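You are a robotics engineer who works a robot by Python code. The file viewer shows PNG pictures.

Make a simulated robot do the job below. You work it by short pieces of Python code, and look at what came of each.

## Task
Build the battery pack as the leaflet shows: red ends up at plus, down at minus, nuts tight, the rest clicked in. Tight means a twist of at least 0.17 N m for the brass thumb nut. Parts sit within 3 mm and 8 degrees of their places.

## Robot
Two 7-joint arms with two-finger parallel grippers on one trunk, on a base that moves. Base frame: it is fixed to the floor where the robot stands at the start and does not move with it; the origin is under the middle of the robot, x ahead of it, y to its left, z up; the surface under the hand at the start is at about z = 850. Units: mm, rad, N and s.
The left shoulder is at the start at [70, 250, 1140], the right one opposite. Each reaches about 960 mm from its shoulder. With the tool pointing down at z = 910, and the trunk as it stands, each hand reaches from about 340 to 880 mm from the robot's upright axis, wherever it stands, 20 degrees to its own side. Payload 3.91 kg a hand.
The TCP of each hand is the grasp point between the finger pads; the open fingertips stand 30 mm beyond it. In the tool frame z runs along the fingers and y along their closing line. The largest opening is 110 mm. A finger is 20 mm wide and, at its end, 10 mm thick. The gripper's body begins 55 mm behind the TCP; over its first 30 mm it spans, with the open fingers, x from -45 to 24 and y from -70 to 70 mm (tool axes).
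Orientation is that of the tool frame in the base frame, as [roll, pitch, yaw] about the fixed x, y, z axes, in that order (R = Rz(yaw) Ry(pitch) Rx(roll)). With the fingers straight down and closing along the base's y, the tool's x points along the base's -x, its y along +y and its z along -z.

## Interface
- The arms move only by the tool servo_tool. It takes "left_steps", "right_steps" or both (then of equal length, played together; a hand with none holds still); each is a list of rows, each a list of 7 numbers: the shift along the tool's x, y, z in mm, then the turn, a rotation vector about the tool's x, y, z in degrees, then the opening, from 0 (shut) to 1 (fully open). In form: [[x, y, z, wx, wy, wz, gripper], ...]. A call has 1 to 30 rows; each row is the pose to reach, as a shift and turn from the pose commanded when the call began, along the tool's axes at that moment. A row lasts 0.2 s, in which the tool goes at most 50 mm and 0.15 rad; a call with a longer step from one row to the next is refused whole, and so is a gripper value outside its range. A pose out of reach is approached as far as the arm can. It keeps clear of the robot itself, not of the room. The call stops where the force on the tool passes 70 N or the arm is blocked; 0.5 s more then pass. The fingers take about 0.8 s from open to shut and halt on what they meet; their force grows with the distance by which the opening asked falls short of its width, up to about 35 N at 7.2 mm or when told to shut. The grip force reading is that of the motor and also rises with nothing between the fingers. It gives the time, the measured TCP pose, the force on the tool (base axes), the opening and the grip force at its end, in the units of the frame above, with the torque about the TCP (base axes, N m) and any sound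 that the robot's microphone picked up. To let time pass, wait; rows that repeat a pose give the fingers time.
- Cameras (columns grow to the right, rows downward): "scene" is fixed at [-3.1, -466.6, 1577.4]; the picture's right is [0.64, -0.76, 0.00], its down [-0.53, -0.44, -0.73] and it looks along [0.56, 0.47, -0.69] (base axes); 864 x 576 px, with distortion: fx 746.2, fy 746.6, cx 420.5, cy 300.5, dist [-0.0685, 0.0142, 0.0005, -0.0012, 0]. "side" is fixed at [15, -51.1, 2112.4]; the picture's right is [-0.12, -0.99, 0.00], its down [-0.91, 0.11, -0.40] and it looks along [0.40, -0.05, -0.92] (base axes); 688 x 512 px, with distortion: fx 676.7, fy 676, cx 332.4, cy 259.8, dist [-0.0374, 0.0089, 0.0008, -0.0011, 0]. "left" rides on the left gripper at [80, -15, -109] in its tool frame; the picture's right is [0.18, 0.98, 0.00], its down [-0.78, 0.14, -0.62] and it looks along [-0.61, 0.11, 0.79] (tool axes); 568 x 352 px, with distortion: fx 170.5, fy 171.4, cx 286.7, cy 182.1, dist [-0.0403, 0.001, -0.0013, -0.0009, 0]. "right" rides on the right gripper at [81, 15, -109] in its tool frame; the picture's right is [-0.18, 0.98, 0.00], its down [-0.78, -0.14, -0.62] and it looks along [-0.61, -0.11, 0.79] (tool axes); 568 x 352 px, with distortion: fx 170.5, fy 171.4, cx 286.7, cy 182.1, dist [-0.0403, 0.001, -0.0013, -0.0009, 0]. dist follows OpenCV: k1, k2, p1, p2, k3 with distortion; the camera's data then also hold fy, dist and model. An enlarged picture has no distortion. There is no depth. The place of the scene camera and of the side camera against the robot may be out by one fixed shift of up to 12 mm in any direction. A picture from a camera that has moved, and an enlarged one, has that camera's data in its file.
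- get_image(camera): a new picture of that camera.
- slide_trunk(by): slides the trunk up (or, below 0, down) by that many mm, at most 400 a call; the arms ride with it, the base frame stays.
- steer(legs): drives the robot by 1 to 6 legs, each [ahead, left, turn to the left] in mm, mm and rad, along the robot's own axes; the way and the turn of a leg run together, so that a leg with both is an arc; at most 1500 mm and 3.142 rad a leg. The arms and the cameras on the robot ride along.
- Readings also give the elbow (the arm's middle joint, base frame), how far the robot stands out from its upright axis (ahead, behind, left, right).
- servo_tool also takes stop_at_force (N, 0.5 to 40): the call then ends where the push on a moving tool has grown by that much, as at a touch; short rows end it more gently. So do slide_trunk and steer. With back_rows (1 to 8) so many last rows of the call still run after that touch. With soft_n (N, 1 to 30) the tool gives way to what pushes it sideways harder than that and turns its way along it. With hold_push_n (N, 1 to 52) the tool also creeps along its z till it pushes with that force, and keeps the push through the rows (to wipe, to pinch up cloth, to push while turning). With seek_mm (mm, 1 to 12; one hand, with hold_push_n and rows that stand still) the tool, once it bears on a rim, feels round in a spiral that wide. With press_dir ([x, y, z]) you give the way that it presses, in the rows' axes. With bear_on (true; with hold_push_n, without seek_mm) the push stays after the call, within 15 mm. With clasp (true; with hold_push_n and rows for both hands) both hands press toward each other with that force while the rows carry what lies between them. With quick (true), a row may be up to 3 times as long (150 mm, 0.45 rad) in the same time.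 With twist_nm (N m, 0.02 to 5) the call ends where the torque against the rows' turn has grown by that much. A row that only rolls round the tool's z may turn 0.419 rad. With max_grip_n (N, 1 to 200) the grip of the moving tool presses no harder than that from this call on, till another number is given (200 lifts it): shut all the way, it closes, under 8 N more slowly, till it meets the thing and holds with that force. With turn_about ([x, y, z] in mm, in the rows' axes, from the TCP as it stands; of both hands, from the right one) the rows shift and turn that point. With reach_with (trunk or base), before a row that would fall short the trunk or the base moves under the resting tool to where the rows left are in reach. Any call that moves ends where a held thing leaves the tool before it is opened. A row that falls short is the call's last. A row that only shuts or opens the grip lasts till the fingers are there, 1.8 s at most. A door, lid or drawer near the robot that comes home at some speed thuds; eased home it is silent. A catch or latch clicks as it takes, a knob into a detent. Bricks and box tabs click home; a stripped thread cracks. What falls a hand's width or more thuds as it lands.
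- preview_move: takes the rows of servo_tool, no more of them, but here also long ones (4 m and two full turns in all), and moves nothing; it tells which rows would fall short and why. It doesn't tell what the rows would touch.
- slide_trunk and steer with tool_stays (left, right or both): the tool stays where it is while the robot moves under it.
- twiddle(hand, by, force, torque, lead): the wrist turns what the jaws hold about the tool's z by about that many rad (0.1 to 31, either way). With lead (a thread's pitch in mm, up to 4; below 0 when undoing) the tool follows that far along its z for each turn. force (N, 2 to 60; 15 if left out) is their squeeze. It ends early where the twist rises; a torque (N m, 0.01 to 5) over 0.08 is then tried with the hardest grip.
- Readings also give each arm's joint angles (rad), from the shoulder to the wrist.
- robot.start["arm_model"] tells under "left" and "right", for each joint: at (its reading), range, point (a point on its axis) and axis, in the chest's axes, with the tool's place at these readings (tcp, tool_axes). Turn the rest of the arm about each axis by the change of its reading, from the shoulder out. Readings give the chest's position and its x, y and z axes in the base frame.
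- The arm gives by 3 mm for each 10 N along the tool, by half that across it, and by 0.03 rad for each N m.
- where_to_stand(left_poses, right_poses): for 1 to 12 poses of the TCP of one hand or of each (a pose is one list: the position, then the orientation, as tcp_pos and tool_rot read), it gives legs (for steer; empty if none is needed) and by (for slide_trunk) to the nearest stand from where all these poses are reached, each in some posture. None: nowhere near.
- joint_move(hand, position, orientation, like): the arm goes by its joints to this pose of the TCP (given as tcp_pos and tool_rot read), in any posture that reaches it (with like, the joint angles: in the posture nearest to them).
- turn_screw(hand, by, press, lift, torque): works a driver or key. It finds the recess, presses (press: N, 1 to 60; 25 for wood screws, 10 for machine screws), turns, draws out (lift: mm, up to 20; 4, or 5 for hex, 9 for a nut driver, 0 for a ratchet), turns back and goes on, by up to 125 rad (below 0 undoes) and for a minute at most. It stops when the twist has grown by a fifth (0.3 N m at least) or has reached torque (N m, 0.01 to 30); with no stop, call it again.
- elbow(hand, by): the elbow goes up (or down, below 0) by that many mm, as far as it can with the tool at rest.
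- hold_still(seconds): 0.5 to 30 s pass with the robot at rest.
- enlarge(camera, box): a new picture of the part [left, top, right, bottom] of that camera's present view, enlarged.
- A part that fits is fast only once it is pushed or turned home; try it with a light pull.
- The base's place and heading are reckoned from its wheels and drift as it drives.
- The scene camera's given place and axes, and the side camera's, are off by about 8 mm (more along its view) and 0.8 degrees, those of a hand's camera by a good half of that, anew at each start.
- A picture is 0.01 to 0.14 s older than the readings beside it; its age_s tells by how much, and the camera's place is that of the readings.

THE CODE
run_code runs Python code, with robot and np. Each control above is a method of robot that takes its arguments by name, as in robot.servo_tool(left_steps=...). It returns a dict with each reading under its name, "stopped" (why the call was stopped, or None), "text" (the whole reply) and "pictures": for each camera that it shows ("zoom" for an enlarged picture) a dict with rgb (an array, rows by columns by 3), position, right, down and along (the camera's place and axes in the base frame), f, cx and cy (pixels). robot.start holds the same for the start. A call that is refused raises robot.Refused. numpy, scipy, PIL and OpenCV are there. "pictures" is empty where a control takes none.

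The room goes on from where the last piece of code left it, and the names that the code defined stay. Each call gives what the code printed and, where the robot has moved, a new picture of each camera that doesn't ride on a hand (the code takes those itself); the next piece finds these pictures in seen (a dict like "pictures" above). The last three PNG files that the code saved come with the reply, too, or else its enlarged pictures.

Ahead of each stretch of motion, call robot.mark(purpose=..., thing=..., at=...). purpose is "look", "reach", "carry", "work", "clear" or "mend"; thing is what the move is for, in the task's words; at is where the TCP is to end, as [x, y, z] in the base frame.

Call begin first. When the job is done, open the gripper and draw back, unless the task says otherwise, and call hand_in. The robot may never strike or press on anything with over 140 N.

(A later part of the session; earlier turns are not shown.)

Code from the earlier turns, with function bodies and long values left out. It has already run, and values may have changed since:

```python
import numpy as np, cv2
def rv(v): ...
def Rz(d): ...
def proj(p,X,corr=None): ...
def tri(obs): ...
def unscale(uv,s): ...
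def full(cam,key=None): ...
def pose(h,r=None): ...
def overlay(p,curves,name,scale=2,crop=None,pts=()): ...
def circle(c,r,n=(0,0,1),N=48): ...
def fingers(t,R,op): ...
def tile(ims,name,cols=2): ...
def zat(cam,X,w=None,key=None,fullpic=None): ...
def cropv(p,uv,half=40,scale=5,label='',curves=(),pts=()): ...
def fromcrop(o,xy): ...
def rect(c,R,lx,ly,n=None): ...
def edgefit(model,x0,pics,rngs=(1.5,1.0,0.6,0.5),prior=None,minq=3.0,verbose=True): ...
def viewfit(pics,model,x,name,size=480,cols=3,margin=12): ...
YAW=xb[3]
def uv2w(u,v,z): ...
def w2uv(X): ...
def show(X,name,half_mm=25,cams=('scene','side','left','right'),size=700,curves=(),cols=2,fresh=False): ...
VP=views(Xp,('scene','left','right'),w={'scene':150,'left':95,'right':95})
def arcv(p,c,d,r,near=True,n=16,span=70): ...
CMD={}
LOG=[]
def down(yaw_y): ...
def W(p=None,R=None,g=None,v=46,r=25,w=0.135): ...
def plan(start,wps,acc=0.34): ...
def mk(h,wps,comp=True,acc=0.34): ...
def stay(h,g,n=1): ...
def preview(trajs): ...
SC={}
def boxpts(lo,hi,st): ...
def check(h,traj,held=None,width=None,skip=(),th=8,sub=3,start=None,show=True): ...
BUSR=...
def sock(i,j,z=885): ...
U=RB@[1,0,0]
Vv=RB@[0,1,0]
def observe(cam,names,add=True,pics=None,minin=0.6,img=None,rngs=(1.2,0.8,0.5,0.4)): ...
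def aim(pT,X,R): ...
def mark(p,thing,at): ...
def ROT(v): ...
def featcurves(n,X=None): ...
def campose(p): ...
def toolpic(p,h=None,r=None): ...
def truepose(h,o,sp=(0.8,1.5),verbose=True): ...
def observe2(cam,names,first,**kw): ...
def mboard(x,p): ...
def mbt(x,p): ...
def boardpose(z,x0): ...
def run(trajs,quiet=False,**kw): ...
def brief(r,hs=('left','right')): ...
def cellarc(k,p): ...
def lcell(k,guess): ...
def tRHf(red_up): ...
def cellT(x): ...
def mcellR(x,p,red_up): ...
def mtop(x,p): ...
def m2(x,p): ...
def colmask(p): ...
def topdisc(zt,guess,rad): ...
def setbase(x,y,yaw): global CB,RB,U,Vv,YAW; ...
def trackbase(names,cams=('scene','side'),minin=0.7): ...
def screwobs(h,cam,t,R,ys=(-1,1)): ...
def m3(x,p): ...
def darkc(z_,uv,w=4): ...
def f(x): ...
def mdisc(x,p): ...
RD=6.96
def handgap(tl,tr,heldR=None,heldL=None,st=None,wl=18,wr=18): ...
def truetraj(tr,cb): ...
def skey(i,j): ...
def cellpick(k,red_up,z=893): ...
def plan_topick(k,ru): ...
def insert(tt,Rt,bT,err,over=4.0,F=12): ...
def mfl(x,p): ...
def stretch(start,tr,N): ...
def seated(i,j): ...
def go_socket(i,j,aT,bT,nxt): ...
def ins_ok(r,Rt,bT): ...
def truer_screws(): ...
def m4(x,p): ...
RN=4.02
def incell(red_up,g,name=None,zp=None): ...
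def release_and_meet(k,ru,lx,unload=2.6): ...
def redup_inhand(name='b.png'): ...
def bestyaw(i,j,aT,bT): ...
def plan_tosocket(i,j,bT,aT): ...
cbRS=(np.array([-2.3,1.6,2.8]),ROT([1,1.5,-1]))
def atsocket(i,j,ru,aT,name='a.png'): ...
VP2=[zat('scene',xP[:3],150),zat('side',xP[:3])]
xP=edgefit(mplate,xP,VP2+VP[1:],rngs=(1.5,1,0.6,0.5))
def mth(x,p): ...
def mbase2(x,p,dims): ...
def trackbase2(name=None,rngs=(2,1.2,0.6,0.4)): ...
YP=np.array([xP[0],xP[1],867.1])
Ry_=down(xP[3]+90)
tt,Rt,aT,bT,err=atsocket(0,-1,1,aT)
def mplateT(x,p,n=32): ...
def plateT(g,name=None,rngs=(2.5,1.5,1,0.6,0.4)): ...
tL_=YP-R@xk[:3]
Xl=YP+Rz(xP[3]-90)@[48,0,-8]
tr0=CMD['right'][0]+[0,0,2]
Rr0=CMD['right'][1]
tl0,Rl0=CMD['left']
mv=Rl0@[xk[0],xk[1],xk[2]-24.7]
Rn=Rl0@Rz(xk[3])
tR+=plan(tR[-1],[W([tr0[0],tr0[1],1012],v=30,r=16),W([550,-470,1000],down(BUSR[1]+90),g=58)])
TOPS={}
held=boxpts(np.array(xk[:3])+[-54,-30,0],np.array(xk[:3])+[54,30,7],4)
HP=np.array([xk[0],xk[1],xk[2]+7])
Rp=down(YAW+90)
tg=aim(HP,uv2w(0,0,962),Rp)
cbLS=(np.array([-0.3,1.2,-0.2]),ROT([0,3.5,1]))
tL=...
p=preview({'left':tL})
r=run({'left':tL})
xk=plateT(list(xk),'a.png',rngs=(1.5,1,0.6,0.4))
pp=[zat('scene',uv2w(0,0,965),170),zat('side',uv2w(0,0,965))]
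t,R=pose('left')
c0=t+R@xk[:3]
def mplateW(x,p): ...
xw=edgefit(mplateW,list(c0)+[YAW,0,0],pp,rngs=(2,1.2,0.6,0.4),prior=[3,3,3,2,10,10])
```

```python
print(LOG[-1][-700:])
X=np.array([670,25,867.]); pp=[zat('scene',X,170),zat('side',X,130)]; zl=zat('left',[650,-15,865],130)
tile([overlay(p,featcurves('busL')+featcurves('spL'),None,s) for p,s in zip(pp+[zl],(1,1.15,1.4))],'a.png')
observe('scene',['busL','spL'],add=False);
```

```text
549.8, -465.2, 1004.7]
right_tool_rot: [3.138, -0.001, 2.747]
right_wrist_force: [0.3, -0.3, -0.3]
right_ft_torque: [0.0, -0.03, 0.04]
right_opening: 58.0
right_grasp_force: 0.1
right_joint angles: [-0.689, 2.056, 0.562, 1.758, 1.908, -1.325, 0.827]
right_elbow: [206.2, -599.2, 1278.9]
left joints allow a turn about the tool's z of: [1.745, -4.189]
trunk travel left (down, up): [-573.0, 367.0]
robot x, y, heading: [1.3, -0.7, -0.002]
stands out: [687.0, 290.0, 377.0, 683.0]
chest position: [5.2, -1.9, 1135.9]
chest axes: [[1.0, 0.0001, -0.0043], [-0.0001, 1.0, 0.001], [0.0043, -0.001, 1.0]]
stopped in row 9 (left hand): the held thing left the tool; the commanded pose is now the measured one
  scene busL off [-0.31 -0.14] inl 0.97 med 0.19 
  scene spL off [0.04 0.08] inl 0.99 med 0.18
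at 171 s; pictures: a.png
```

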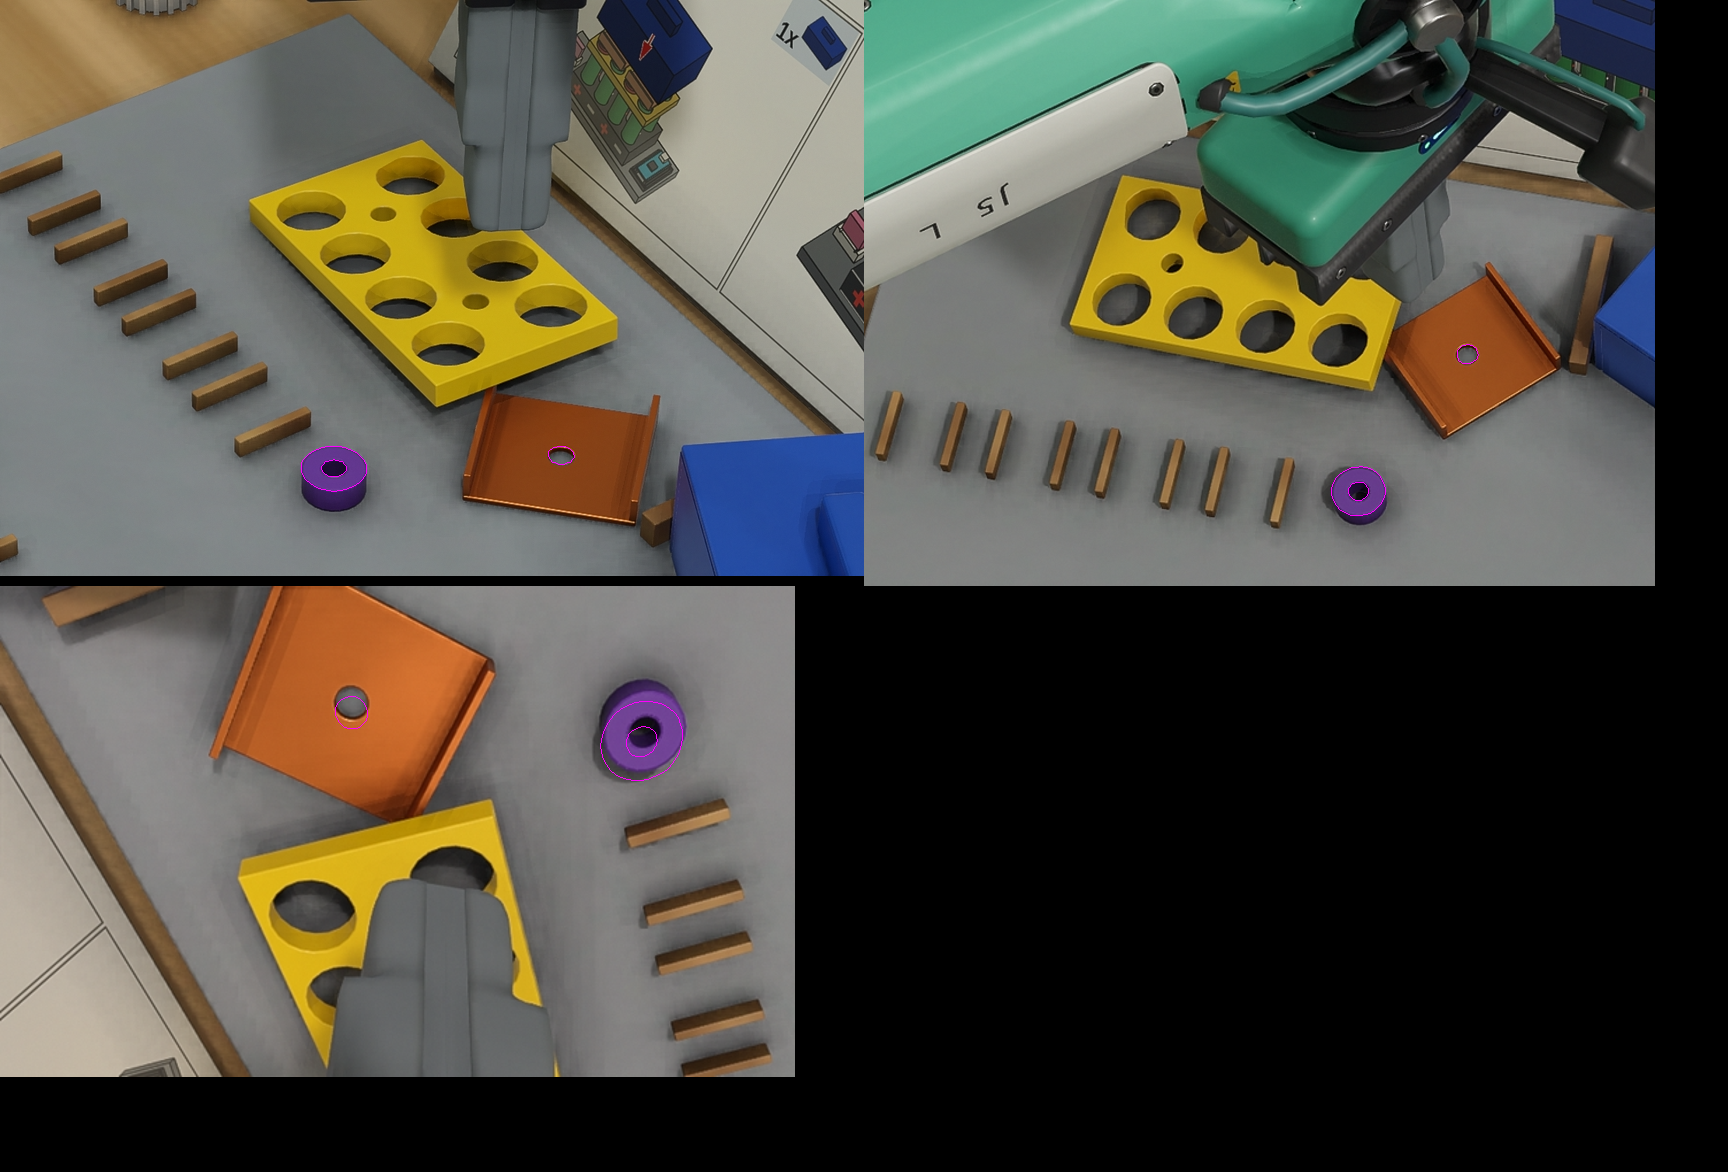

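```python
z6=zat('scene',[665,20,872]); s6=zat('side',[665,20,872])
Xo=xP[:3]+Rz(xP[3])@[-26,0,0]
a=cropv(VP2[0],proj(VP2[0],Xo),130,3,'before scene'); b=cropv(z6,proj(z6,np.array([660,5,875.])),130,3,'now scene')
c=cropv(VP2[1],proj(VP2[1],Xo),97,4,'before side'); d=cropv(s6,proj(s6,np.array([660,15,875.])),97,4,'now side')
print([i.info for i in(a,b,c,d)]); tile([a,b,c,d],'a.png')
```

```text
[{'o': (364, 209, 3)}, {'o': (337, 184, 3)}, {'o': (320, 164, 4)}, {'o': (262, 165, 4)}]
at 171 s; pictures: a.png
```

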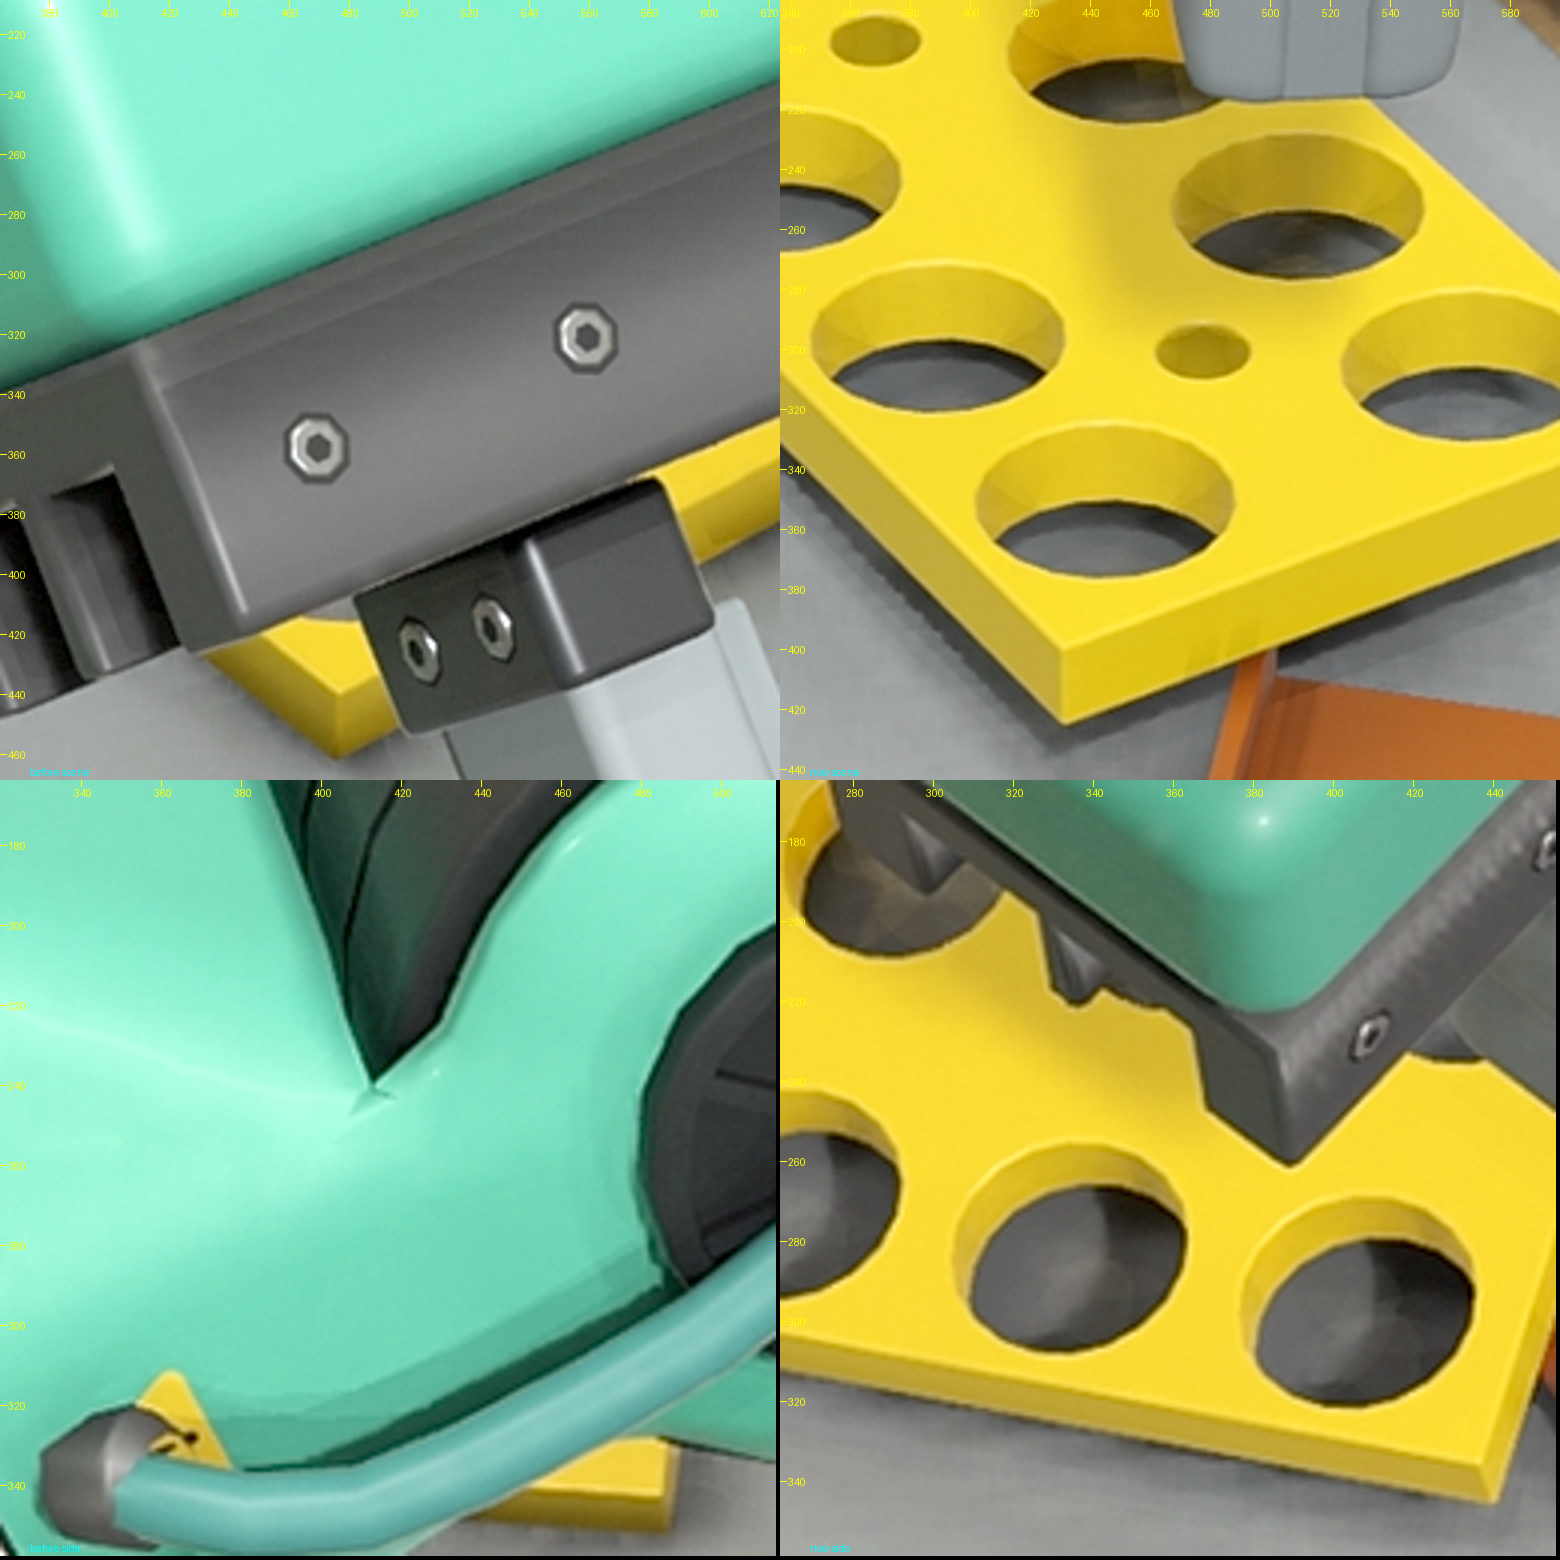

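```python
a=cropv(VP[0],proj(VP[0],Xo),130,3,'before scene')
q1=tri([(z6,fromcrop((337,184,3),(1063-780,644))),(s6,fromcrop((262,165,4),(1480-780,1464-780)))]); print(q1)
def mplateW(x,p,rr=10.07):
    c=np.array(x[:3]); R=Rz(x[3])@rv(np.array([x[4],x[5],0])/1000)
    return [circle(c+R@[(i-1.5)*26.03,j*17.02,0],rr,R[:,2],N=32) for i in range(4) for j in (-1,1)]+[circle(c+R@[j*26.03,0,0],3.68,R[:,2],N=20) for j in (-1,1)]+rect(c,R,108.3,60.1,24)
q2=tri([(pp[0],np.array([249.,200])),(pp[1],unscale((1071-864,322),1.15))]); q3=tri([(pp[0],np.array([422.,140])),(pp[1],unscale((1122-864,176),1.15))]); print(q2,q3)
c0=(q1[0]+q3[0])/2; d=q2[0]-q1[0]; x0=list(c0)+[np.degrees(np.arctan2(d[1],d[0])),0,-1000*d[2]/108]
xw=edgefit(mplateW,x0,[z6,s6],rngs=(2,1.2,0.6,0.4),prior=[3,3,3,2,60,60]); print(w2uv(xw[:3]))
xr=edgefit(lambda x,p:mplateW(x[:6],p,x[6]),list(xw)+[10.07],[z6,s6],rngs=(0.6,0.4),prior=[3,3,3,2,60,60,1])
def mlow(x,p):
    R=Rz(xw[3])@rv(np.array([xw[4],xw[5],0])/1000); return [arcv(p,xw[:3]+R@[(i-1.5)*26.03,j*17.02,-7],R[:,2],x[0],near=False,span=55) for i in range(4) for j in(-1,1)]
print('lower rim radius now'); edgefit(mlow,[10],[z6,s6],rngs=(1,0.6,0.4))
xs_=xw; xw=np.r_[xP[:4],0,0]; print('before'); edgefit(mlow,[10],VP,rngs=(1,0.6,0.4)); xw=xs_
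tile([a,b]+viewfit([z6,s6],mplateW,xw,None,780),'a.png')
```

```text
(array([627.14,  -9.22, 878.51]), [0.1380496149047483, 0.13804961490448064])
(array([666.48,  90.28, 867.81]), [0.39977638334138704, 0.3997763833414688]) (array([721.93,  68.96, 867.27]), [0.18696848628395987, 0.18696848628384363])
fit [674.67  29.94 872.7   68.64   0.28  97.29] n 690 med px 0.27 inl 0.99
[ 69.31 307.64 872.7 ]
fit [674.67  29.93 872.7   68.65   0.79  97.51  10.18] n 687 med px 0.17 inl 0.99
lower rim radius now
fit [9.77] n 222 med px 0.47 inl 0.98
before
fit [10.18] n 383 med px 0.2 inl 1.0
at 171 s; pictures: a.png
```

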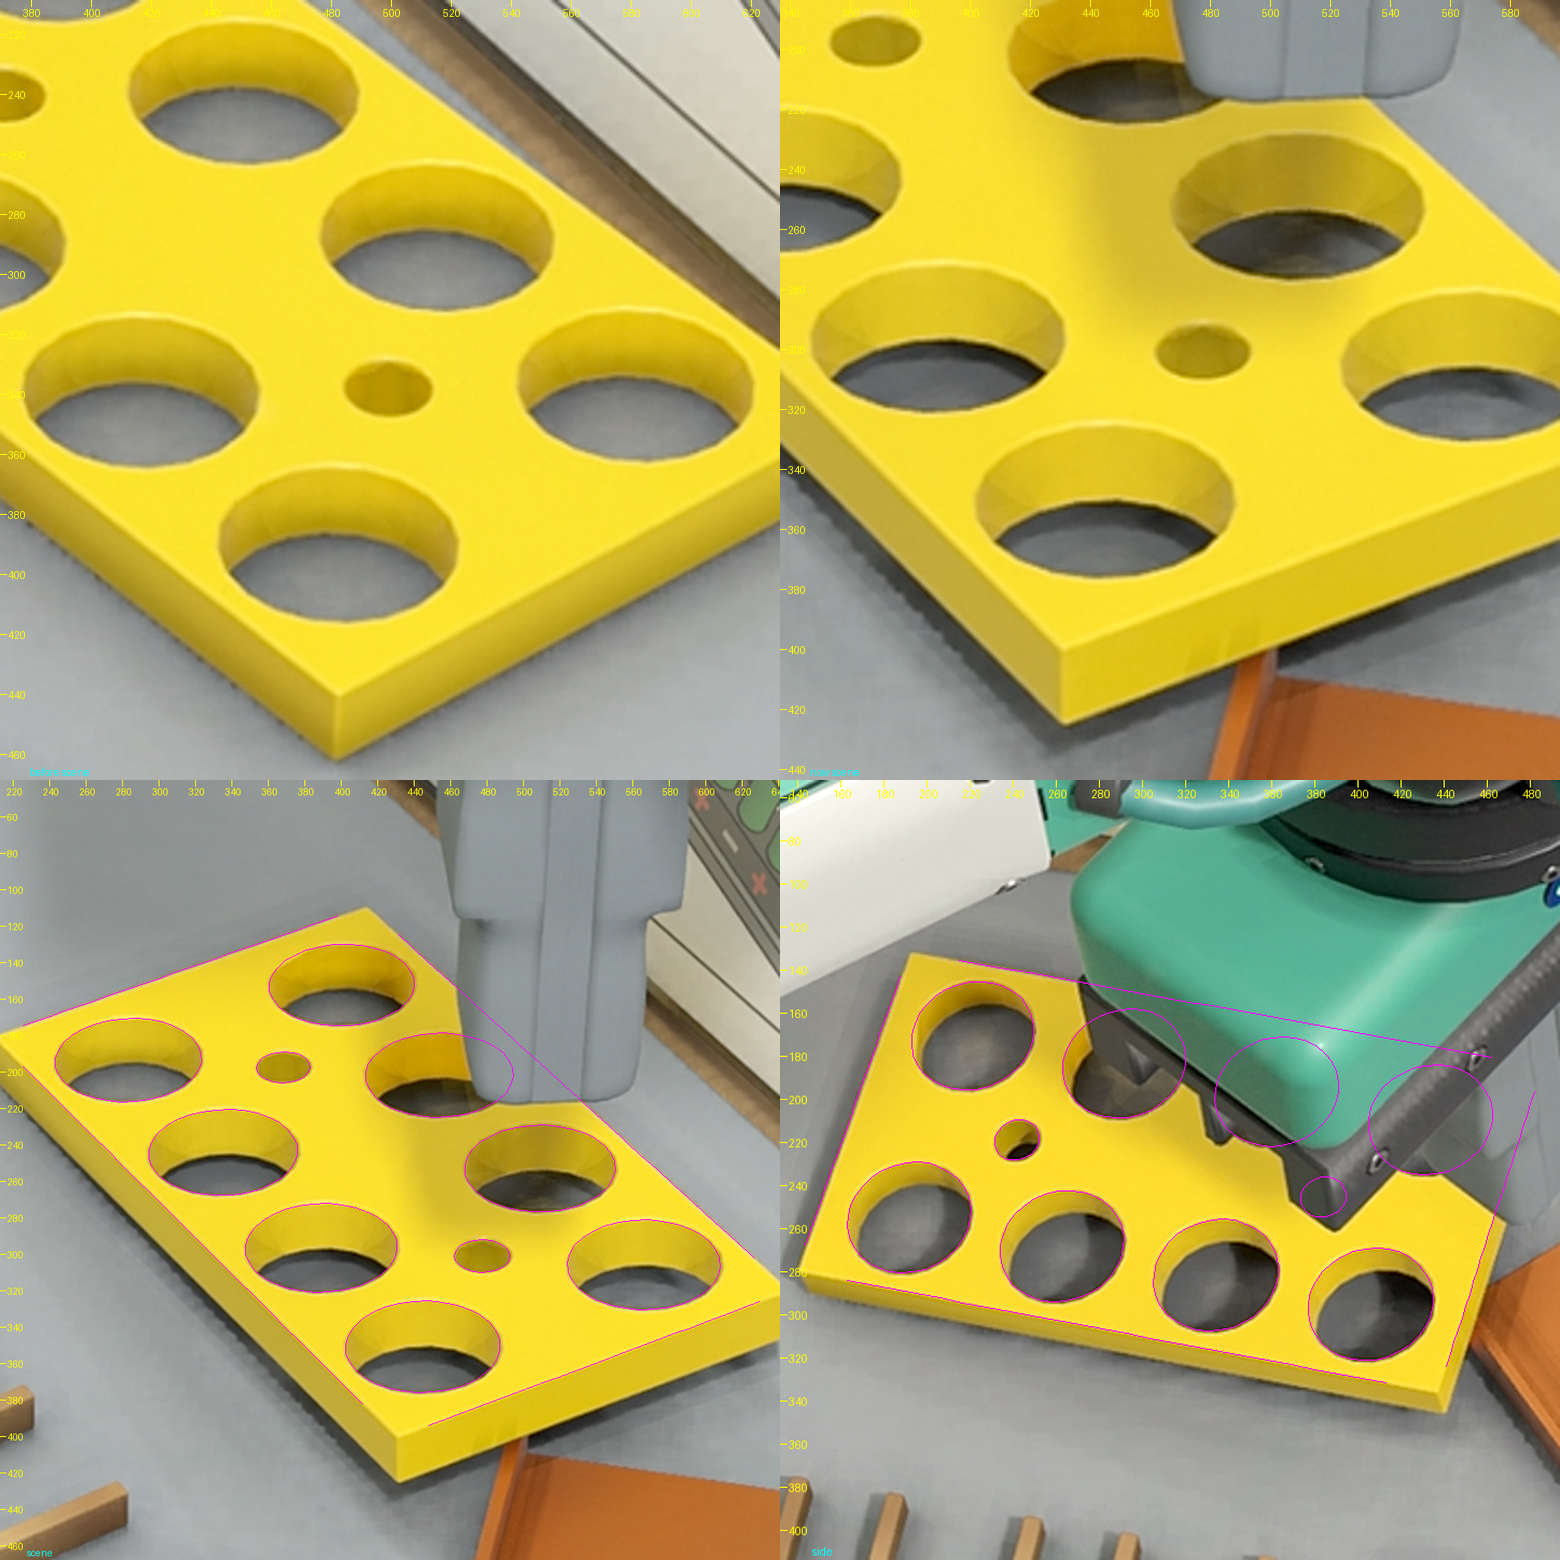

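```python
import inspect
import os
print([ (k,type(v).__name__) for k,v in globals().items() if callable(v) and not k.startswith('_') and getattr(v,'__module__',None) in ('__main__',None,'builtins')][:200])
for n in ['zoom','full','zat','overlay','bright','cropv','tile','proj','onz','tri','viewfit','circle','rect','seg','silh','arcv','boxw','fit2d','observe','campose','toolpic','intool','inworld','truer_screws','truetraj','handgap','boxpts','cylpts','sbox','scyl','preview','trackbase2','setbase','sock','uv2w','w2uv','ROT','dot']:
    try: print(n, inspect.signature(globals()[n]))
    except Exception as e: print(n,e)
print(xw)
i=show(np.array(xw[:3]),'a.png',half_mm=80,cams=('scene','side','left'),fresh=True)
print(os.getcwd(), os.listdir('.'))
```

```text
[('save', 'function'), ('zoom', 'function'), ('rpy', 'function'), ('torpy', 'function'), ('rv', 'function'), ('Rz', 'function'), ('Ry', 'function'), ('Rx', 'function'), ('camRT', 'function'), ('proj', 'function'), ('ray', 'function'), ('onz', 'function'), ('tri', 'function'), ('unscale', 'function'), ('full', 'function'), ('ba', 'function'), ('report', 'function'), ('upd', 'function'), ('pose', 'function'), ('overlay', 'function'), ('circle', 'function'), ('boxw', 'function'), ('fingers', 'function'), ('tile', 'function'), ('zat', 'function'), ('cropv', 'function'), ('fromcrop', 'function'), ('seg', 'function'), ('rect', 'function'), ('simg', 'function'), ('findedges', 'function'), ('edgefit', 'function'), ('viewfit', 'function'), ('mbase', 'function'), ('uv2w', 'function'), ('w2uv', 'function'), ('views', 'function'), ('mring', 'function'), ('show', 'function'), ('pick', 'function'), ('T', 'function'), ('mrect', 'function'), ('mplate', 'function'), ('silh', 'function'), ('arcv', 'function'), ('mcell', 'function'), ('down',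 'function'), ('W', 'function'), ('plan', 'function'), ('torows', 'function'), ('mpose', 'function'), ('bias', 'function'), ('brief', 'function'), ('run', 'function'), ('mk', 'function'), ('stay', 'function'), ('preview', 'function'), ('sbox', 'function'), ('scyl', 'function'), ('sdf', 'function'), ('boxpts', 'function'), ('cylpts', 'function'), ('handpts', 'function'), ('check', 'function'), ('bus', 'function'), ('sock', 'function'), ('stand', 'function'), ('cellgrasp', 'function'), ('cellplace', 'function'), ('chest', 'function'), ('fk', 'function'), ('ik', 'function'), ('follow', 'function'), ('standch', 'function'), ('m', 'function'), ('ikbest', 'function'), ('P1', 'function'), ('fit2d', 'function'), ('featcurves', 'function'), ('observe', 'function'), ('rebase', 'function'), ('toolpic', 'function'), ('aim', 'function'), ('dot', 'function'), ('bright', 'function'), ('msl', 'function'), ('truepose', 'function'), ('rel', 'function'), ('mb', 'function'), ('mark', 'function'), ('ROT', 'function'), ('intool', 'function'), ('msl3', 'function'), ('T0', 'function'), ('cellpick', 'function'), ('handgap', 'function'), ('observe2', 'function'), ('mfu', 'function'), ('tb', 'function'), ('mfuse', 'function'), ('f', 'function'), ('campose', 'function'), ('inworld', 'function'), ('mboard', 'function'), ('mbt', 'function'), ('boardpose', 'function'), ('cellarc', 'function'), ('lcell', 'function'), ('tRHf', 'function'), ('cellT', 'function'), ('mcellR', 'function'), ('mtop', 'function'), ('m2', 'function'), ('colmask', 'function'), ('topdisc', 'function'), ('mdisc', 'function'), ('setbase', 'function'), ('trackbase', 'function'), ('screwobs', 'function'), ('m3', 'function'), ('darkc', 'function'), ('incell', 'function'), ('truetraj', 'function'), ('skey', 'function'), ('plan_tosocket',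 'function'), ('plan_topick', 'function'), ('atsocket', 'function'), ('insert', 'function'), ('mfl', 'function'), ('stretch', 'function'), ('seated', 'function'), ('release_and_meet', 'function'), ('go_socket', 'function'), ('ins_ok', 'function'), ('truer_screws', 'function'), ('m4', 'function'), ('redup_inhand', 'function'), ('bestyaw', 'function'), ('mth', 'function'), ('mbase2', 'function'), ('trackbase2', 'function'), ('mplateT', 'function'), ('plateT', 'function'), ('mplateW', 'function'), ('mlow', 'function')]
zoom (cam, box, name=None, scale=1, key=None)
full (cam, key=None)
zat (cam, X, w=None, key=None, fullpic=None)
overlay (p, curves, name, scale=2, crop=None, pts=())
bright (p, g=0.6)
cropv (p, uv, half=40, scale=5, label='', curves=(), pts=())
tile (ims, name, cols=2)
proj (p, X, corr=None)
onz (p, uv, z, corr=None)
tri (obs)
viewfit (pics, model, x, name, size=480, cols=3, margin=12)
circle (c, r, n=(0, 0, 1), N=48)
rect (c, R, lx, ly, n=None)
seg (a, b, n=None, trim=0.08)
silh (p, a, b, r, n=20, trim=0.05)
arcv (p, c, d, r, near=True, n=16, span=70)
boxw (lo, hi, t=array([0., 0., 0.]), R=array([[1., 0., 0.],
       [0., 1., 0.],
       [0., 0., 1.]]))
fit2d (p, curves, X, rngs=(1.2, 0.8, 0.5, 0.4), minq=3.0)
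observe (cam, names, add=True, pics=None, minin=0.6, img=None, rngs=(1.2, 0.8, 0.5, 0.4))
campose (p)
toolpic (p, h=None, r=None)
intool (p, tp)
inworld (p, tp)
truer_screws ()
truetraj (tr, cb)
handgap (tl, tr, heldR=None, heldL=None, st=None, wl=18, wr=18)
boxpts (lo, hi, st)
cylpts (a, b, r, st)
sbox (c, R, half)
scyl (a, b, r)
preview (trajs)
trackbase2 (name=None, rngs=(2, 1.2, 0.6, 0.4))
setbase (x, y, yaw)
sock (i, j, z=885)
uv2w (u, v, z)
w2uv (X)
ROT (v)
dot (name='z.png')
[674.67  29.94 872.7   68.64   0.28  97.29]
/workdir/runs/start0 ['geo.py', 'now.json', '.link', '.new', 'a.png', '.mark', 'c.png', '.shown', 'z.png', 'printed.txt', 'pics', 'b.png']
at 171 s; pictures: a.png
```

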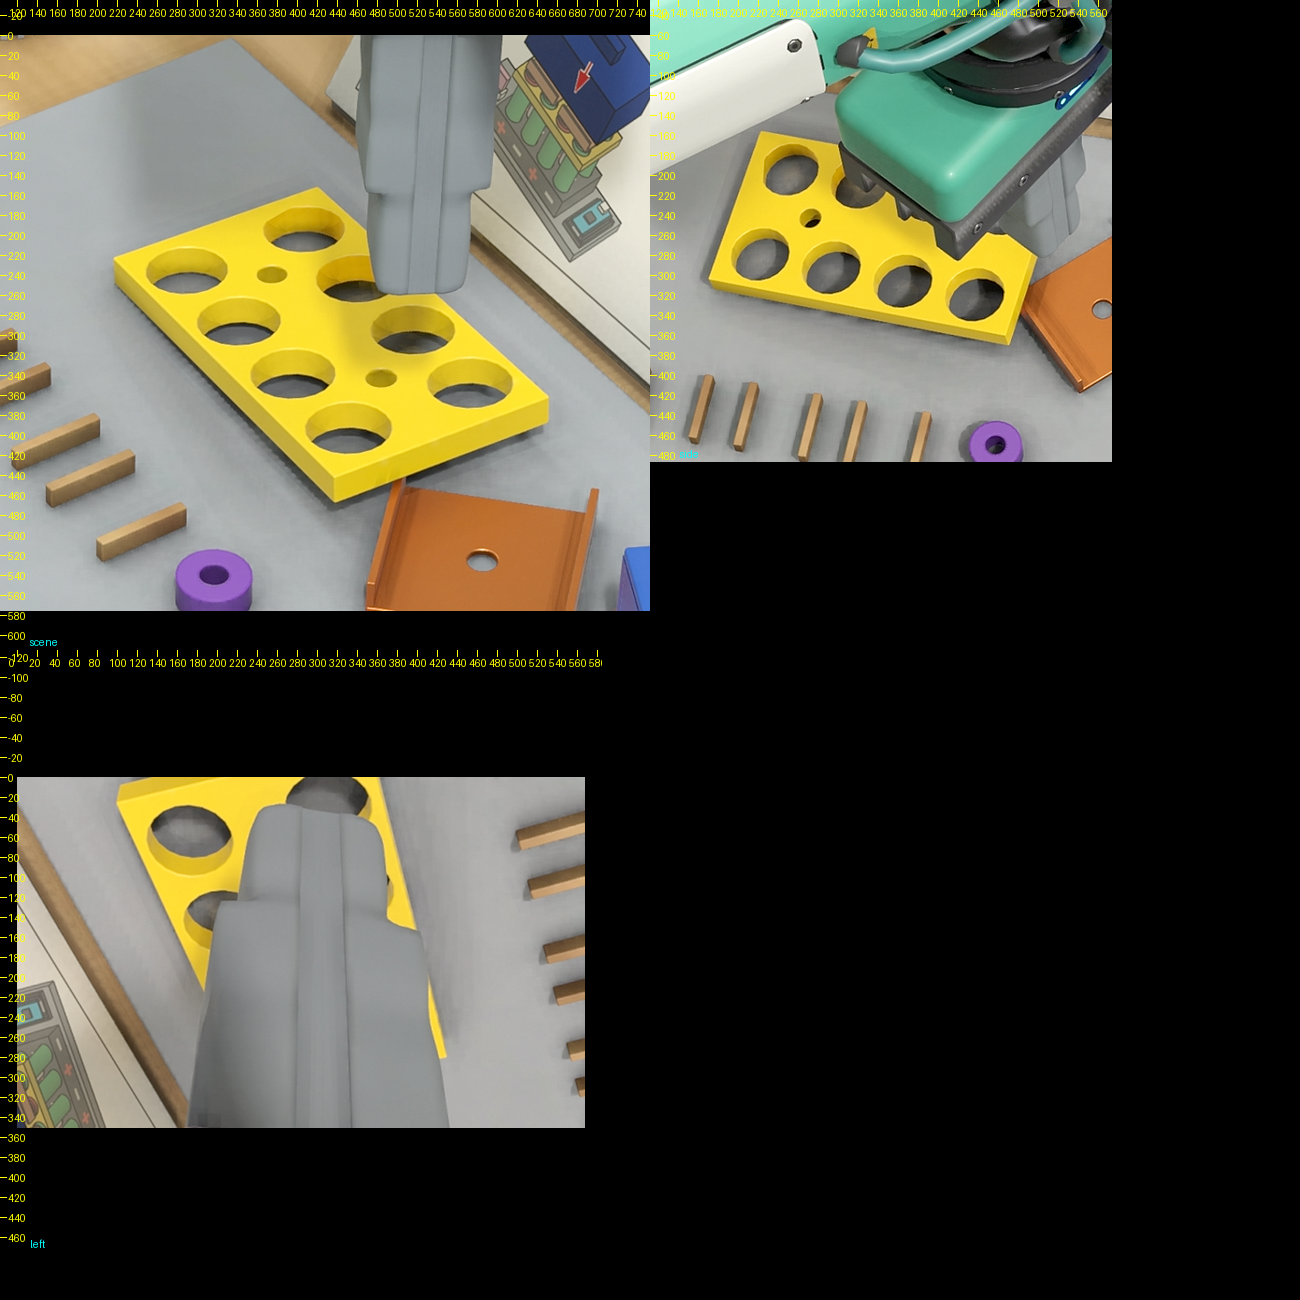

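```python
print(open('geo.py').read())
print(type(VP), len(VP), [ (p['cam'],p['rgb'].shape,round(p['f'])) for p in VP])
print(os.listdir('pics')[:20], len(os.listdir('pics')))
from PIL import Image
pn=zat('scene',np.array(xw[:3]),120)
ims=[Image.fromarray(VP[0]['rgb']).resize((1296,864),Image.LANCZOS),Image.fromarray(pn['rgb']).resize((1296,864),Image.LANCZOS)]
ims[0].save('a.png'); ims[1].save('b.png')
```

```text
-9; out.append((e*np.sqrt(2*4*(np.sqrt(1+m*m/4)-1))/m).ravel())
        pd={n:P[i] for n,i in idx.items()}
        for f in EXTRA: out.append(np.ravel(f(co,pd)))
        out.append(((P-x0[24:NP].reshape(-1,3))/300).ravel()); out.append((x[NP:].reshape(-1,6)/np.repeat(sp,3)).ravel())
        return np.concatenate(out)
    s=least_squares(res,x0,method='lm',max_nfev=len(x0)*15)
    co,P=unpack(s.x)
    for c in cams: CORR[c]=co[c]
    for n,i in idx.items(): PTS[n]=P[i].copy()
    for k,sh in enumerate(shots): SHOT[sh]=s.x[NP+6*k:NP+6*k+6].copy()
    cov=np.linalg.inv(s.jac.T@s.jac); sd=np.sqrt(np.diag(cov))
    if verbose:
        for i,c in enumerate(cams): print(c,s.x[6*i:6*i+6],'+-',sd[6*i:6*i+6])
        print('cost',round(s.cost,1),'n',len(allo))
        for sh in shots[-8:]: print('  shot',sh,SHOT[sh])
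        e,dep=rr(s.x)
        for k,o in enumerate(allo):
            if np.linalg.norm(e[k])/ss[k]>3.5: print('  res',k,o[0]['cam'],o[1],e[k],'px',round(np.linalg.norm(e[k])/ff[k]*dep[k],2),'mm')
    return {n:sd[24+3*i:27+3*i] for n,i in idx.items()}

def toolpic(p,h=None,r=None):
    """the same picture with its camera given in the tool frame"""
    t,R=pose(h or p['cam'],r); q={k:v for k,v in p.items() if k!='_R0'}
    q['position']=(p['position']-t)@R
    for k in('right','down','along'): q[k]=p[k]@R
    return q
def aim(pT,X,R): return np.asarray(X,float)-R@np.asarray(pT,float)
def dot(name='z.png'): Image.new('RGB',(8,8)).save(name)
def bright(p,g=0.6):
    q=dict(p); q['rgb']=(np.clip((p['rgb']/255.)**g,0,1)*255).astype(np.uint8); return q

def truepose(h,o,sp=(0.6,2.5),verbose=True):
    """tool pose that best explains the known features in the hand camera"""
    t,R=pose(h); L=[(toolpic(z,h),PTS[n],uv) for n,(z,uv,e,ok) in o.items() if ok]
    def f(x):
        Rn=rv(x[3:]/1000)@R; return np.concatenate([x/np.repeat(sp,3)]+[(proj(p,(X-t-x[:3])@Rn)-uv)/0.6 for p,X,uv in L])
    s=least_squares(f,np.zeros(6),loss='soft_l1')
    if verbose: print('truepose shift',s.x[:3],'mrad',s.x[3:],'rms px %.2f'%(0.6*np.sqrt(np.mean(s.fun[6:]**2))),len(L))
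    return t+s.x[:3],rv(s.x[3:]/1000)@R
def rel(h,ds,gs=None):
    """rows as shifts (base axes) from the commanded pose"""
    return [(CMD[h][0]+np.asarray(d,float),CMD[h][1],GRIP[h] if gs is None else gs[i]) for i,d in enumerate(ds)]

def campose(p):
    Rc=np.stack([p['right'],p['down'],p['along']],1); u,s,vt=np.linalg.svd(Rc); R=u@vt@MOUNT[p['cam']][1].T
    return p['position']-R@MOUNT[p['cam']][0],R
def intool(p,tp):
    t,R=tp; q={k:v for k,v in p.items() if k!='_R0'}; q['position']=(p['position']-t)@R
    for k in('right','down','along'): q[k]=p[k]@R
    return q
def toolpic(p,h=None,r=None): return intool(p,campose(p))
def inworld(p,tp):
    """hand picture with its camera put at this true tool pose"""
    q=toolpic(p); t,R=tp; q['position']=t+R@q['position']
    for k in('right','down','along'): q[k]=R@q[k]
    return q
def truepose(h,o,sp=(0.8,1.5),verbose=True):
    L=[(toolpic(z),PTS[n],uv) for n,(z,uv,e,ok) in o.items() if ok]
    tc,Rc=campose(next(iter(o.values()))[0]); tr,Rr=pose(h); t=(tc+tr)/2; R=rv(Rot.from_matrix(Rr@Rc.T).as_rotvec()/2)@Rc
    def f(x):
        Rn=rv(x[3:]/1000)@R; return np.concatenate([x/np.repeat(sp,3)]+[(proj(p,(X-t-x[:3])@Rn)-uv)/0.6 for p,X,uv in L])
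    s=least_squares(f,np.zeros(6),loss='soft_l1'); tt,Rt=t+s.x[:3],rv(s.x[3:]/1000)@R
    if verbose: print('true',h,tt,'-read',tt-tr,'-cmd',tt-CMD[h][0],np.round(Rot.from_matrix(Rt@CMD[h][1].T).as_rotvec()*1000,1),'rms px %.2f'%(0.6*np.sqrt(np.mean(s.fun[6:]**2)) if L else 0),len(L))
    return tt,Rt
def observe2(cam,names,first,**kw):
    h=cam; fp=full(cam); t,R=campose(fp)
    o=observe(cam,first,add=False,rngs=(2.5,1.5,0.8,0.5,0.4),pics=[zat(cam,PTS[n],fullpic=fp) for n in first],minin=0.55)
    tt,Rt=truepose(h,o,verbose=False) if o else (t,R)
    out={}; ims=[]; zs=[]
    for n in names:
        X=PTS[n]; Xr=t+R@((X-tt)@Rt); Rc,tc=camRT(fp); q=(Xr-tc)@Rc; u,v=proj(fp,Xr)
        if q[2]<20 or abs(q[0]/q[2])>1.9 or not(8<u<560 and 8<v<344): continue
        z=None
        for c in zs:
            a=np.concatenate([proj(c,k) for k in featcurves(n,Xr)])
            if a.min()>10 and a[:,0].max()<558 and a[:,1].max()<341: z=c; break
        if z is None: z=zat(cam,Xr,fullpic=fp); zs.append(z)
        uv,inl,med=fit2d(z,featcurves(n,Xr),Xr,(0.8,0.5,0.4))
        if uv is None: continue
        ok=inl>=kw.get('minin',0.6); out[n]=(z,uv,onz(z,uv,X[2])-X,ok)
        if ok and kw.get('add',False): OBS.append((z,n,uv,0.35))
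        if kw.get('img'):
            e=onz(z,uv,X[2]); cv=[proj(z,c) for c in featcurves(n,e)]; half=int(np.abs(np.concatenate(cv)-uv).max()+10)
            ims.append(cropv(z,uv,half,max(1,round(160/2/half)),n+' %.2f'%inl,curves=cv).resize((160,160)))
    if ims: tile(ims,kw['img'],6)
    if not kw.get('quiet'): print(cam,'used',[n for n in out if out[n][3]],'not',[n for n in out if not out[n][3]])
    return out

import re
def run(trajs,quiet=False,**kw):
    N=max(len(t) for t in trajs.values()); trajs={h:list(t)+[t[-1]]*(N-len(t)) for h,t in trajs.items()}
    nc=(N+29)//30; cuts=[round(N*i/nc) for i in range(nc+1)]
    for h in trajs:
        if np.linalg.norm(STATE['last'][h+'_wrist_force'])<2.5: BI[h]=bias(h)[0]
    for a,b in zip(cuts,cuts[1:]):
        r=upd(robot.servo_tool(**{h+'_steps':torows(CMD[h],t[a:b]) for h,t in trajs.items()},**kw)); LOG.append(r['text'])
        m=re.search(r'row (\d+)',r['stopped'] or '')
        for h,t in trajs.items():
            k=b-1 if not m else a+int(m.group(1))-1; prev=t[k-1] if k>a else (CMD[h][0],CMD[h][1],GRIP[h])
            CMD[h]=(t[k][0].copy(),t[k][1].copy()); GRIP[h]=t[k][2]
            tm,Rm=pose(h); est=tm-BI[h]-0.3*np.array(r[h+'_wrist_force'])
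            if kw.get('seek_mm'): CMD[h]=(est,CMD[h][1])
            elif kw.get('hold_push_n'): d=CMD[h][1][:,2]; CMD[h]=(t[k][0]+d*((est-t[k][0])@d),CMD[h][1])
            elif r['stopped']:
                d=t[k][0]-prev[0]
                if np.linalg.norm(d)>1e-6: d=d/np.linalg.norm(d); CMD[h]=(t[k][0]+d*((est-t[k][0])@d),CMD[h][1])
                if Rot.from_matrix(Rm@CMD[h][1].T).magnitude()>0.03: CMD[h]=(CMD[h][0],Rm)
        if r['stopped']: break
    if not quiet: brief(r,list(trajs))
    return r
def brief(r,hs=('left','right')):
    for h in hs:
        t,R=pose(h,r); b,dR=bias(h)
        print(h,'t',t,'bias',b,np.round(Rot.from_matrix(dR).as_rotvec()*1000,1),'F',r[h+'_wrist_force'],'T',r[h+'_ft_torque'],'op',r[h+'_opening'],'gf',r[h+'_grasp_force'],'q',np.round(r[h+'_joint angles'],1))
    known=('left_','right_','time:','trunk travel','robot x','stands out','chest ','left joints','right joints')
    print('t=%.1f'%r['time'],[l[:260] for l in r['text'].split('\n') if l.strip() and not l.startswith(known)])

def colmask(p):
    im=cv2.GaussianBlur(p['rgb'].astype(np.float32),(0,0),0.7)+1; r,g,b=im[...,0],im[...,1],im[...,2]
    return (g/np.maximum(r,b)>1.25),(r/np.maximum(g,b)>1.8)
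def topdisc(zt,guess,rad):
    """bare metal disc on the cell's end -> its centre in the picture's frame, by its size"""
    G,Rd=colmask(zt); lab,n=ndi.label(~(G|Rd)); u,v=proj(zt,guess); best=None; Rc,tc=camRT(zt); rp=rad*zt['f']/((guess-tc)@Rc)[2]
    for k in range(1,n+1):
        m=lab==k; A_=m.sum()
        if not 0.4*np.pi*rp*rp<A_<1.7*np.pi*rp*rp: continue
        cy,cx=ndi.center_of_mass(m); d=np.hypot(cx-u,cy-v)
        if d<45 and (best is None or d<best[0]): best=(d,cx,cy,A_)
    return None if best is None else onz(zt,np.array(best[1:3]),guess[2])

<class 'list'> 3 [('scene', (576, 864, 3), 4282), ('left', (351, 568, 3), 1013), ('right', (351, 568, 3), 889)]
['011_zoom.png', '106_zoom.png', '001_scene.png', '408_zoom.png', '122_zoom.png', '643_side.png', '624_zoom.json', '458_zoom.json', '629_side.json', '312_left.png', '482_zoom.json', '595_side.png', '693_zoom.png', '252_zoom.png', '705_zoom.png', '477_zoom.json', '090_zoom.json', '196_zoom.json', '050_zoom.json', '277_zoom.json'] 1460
at 171 s; pictures: a.png, b.png
```

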